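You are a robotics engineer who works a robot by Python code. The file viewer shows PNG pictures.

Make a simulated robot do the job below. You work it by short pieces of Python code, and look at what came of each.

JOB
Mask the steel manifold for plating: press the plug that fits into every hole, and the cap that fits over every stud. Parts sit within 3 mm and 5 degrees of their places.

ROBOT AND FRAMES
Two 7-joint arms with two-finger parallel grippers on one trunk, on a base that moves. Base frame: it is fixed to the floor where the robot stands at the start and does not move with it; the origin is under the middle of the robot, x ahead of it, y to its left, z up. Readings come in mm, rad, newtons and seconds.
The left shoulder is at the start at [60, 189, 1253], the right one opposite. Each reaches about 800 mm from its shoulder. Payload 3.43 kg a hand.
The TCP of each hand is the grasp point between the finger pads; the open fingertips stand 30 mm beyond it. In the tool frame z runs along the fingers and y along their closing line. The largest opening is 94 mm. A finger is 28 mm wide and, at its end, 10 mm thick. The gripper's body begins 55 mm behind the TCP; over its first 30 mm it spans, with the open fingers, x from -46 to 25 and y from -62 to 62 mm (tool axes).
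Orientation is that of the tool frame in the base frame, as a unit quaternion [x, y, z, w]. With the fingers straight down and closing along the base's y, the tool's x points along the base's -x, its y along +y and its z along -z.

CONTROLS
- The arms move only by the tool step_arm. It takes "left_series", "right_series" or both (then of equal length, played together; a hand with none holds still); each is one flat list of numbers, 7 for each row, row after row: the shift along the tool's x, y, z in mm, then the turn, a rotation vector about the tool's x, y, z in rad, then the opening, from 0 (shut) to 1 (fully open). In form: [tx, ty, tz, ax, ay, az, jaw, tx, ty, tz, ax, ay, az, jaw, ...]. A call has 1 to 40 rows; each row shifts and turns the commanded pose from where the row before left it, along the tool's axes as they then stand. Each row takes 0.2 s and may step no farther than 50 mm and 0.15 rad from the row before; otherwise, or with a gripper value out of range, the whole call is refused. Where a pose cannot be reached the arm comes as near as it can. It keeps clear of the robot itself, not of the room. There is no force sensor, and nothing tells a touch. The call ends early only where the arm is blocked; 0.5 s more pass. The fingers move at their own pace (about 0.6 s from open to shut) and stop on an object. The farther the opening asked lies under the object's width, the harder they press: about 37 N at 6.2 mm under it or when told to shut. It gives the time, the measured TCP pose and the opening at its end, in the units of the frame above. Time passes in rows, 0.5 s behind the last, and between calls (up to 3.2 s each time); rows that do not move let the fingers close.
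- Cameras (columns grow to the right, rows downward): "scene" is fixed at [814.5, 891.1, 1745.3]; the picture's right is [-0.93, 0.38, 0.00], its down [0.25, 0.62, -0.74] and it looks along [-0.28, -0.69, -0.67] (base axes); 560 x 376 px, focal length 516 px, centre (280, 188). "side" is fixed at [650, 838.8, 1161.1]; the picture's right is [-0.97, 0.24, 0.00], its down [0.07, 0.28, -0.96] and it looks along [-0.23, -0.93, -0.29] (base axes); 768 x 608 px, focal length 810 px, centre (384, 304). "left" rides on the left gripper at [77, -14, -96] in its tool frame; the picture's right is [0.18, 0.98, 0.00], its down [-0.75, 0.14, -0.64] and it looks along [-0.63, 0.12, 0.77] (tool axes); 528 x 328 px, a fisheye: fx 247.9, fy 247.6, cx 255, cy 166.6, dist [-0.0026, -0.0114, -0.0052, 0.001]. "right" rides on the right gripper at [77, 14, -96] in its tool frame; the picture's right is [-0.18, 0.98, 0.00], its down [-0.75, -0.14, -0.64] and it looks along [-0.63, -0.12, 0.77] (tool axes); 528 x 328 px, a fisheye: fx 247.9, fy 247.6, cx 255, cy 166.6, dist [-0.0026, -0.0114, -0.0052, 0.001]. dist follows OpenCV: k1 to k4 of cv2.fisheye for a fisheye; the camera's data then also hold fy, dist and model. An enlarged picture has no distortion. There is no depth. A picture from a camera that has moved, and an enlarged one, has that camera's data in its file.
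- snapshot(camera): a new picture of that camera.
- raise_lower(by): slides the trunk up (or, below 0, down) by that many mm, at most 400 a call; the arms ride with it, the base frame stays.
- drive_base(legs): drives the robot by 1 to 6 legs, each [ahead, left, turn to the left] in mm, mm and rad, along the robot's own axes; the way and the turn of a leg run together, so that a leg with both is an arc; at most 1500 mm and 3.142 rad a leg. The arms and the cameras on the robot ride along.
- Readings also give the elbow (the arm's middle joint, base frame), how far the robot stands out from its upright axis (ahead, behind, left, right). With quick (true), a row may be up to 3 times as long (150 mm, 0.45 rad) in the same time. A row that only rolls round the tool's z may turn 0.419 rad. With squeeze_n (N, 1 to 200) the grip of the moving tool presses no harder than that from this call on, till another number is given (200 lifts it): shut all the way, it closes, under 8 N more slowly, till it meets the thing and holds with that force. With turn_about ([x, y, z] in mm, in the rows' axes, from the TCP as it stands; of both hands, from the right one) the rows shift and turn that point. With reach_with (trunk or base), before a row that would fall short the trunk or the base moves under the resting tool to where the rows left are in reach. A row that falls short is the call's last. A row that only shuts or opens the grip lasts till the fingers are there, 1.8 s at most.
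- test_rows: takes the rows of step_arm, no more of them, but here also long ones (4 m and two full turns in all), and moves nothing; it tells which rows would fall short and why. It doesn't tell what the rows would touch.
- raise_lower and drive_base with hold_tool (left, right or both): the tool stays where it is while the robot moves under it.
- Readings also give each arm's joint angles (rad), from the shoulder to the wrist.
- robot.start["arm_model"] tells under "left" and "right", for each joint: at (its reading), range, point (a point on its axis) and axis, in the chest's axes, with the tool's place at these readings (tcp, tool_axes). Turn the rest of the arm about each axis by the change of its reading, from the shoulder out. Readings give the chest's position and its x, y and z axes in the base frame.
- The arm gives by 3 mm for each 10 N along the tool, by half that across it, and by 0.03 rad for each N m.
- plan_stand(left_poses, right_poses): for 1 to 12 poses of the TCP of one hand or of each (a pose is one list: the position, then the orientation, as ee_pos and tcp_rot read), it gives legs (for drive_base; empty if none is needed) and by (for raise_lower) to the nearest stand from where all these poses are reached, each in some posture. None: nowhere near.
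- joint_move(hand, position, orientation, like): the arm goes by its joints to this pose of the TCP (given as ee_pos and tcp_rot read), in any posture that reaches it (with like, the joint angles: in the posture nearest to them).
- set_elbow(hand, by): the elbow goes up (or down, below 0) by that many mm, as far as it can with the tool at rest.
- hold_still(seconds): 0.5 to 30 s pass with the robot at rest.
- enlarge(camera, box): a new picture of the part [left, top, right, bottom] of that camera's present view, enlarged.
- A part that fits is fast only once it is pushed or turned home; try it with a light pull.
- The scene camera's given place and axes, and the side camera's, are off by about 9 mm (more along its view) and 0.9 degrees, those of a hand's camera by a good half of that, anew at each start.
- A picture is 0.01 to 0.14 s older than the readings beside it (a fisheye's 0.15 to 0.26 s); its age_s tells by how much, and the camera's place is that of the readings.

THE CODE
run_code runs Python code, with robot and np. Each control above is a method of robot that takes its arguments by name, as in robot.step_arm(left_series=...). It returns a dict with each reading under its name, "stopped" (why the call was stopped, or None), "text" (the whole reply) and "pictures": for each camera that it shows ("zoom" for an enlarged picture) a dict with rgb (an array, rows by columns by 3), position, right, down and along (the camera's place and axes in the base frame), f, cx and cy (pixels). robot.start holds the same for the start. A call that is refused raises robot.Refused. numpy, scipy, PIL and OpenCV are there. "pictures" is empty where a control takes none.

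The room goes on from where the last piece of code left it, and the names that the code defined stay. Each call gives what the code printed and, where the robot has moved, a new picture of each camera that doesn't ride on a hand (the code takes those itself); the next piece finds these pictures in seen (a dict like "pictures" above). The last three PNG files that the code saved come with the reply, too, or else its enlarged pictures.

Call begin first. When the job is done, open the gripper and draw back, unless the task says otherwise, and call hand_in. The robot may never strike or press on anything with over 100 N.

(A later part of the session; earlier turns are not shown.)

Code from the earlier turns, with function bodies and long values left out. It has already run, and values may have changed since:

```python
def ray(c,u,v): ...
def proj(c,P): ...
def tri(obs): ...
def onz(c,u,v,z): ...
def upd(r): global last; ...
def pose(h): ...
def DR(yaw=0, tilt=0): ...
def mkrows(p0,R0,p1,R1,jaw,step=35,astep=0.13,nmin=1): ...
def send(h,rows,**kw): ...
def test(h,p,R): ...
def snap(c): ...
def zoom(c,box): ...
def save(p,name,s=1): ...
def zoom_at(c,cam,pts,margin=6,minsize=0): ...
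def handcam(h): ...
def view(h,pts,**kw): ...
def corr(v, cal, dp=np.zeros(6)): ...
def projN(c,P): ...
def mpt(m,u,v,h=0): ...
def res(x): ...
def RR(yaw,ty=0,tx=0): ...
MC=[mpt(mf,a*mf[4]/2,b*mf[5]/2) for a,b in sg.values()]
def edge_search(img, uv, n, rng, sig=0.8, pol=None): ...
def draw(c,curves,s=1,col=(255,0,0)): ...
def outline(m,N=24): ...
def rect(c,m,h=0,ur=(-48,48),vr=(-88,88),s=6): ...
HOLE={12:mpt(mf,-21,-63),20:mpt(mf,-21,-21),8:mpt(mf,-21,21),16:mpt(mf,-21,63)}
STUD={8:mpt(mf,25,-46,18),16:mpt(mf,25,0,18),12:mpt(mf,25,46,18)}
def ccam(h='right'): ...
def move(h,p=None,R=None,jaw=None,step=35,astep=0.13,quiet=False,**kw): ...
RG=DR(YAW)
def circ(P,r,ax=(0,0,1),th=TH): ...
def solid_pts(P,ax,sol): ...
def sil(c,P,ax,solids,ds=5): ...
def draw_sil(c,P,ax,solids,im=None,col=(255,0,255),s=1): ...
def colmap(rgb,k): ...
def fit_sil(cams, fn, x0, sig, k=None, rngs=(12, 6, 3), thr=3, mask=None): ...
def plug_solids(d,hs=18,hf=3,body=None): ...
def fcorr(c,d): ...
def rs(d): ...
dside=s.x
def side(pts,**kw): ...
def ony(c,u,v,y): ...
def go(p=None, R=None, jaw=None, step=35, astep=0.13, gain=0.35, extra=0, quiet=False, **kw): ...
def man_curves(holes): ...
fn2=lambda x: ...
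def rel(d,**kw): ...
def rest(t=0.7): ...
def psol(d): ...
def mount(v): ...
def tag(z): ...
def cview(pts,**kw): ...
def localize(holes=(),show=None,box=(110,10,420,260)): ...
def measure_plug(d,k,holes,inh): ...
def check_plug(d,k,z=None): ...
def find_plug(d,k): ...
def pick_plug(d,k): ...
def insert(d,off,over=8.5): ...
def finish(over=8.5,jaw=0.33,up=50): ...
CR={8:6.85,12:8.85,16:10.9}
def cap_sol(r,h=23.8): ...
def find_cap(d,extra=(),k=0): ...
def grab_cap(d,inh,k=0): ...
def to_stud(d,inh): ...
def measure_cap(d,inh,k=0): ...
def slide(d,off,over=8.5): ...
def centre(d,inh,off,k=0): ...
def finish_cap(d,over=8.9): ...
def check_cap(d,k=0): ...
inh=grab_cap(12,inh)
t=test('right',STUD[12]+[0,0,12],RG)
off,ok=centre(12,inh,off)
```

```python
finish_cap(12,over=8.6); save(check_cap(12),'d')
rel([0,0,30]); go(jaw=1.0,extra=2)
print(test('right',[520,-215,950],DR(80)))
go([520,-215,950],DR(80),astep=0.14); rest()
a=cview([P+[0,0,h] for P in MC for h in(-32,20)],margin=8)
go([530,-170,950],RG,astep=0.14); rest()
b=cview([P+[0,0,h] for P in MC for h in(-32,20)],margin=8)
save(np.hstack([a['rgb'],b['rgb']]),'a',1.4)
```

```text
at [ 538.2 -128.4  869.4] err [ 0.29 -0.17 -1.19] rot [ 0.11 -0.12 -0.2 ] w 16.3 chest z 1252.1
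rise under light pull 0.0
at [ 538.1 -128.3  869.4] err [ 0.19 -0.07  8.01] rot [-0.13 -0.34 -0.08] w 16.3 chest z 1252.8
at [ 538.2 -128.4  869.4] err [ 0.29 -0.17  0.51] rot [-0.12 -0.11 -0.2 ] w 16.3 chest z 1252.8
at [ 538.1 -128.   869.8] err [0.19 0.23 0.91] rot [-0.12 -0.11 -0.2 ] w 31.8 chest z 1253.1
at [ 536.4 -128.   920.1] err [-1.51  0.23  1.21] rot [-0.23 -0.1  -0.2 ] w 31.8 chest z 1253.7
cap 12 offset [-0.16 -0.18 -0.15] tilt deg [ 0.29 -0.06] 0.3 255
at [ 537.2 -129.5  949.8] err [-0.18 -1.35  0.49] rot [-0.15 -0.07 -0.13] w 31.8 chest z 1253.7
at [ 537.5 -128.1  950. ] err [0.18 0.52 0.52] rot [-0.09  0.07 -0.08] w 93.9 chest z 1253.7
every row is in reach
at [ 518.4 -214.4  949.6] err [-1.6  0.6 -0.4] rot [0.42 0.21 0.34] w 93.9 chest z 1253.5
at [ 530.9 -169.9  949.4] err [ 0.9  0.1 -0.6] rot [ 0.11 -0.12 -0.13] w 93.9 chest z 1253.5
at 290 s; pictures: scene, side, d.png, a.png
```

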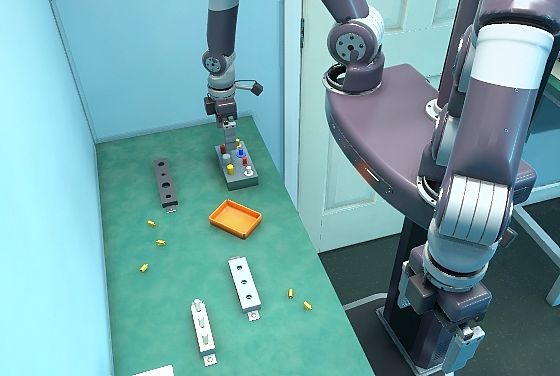

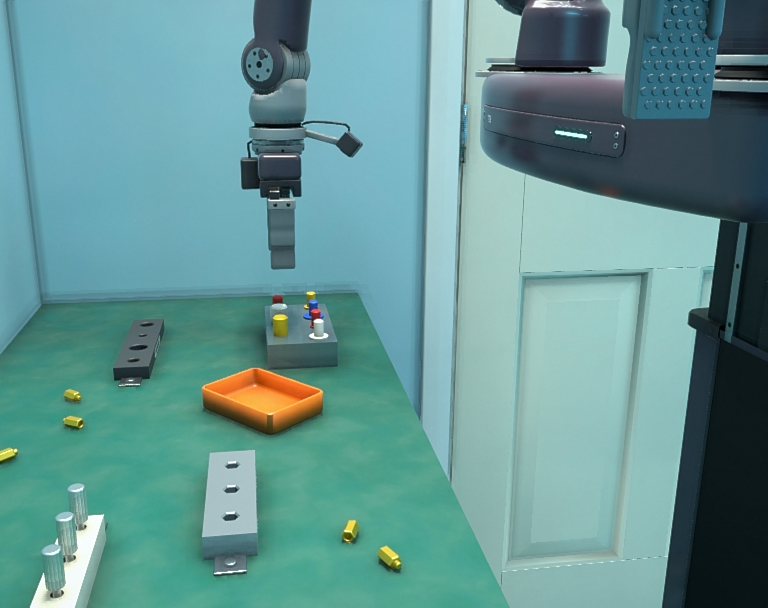

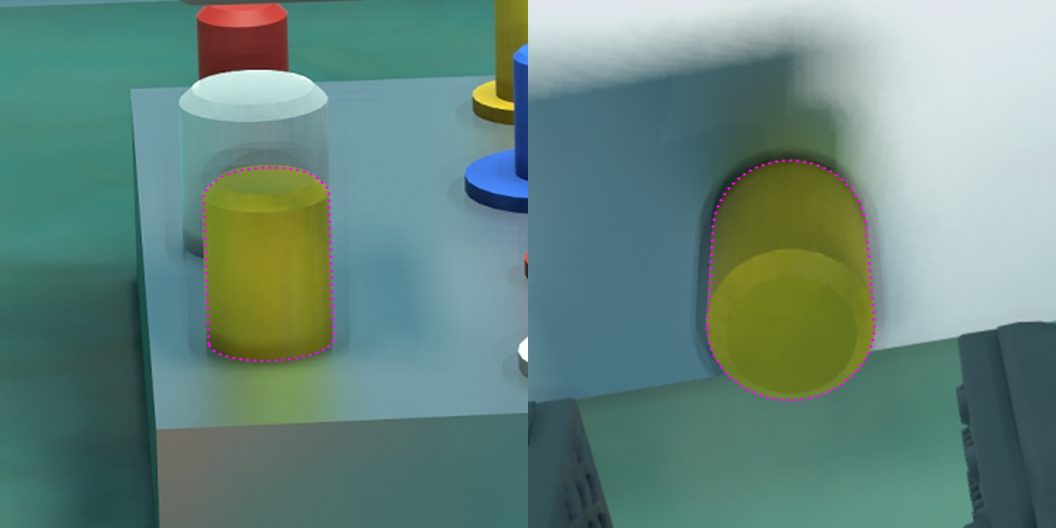

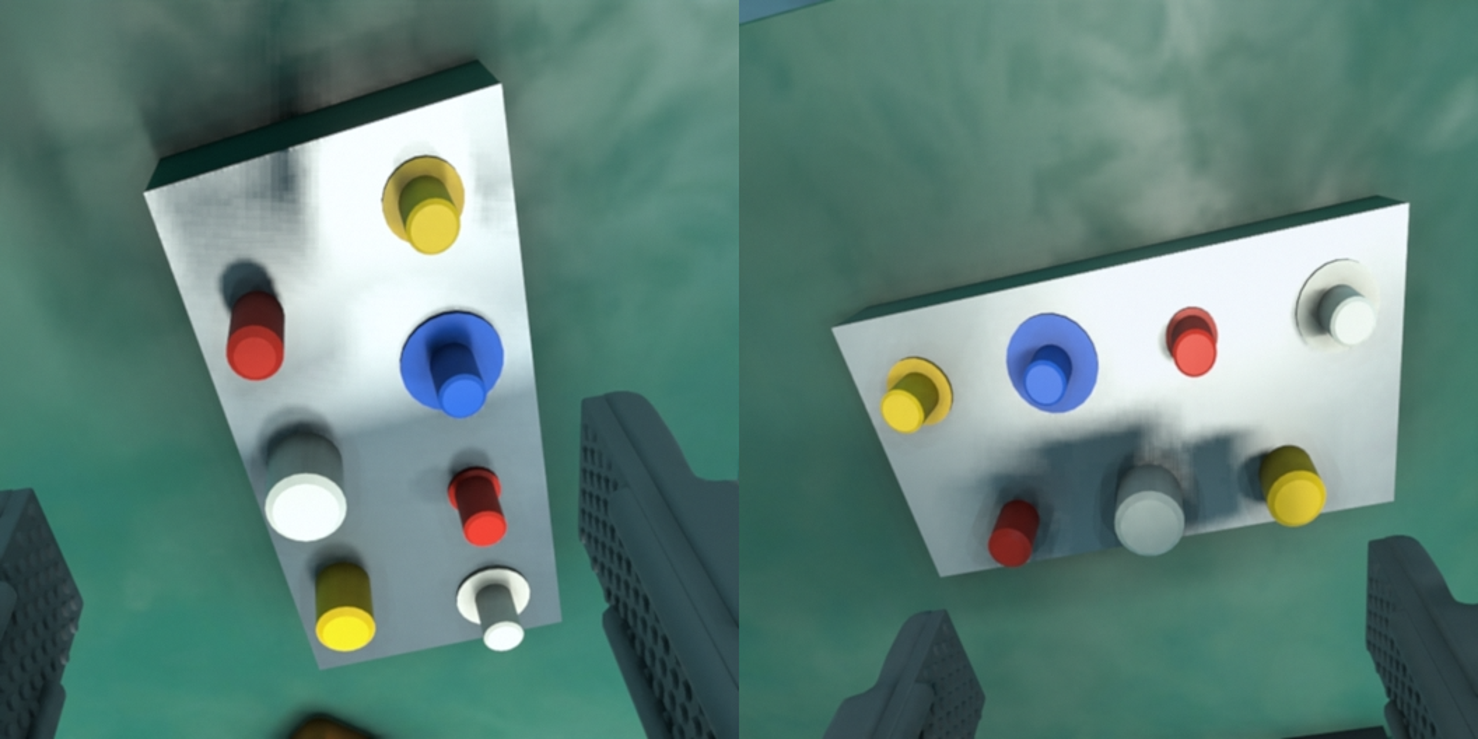

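```python
go([570,-60,1080],RG); rest(3)
z=fcorr(zoom('side',[240,275,360,375]),dside); im=z['rgb'].copy()
for d in HOLE: im=draw_sil(z,HOLE[d],(0,0,1),[[(2.5,6),(20.5,6),(21.5,5)],[(0,d/2+3.55),(2.5,d/2+3.55)]],im=im)
for d in STUD: im=draw_sil(z,STUD[d]-[0,0,18],(0,0,1),cap_sol(CR[d],23.6),im=im)
save(im,'a'); save(zoom('scene',[195,130,285,195]),'b')
```

```text
at [ 568.5  -61.  1078.2] err [-1.5 -1.  -1.8] rot [-0.11  0.    0.1 ] w 93.9 chest z 1253.2
at 295 s; pictures: scene, side, a.png, b.png
```

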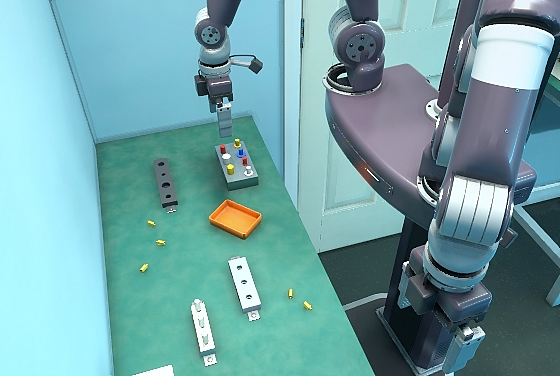

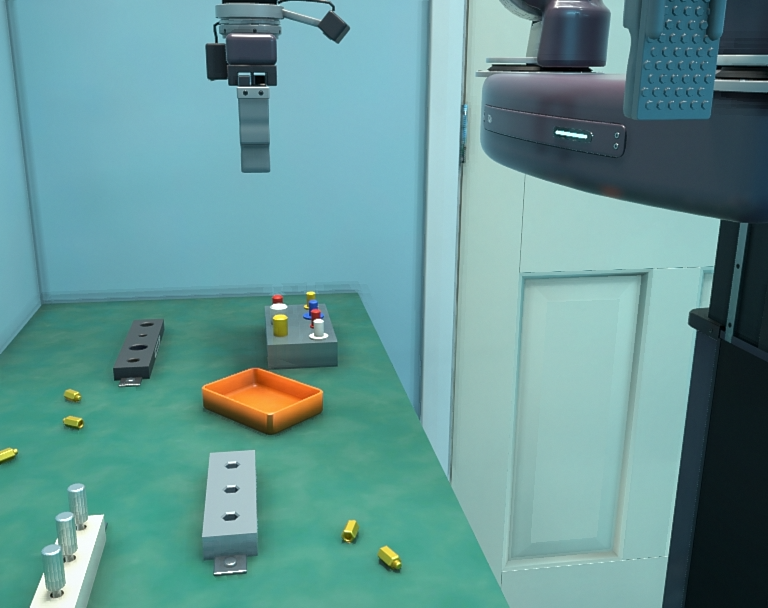

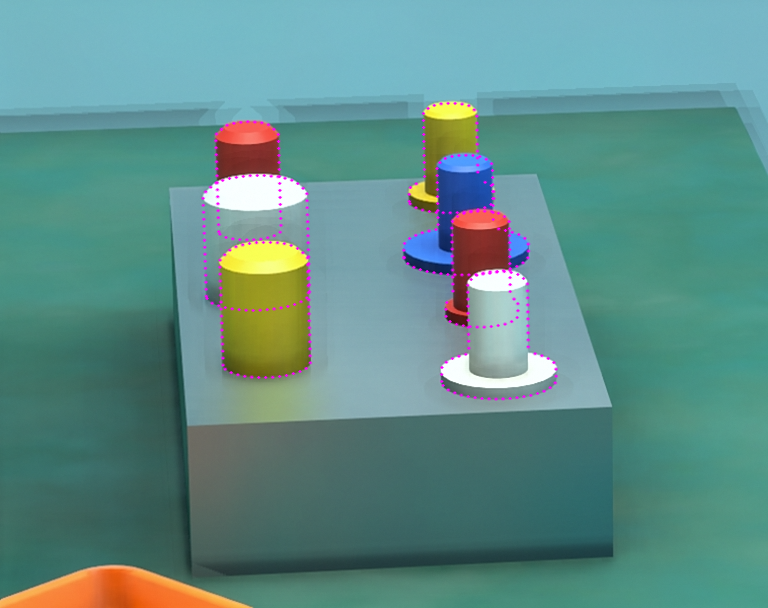

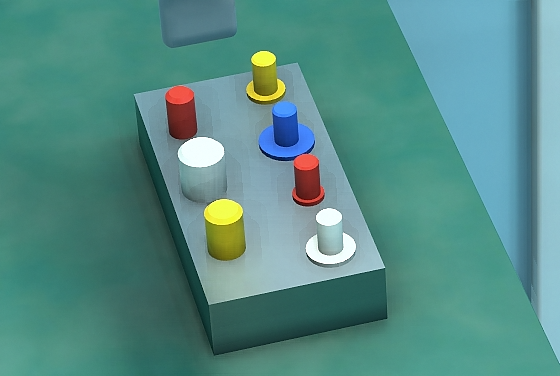

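Request:
hand_in()

```text
Handed in.
```

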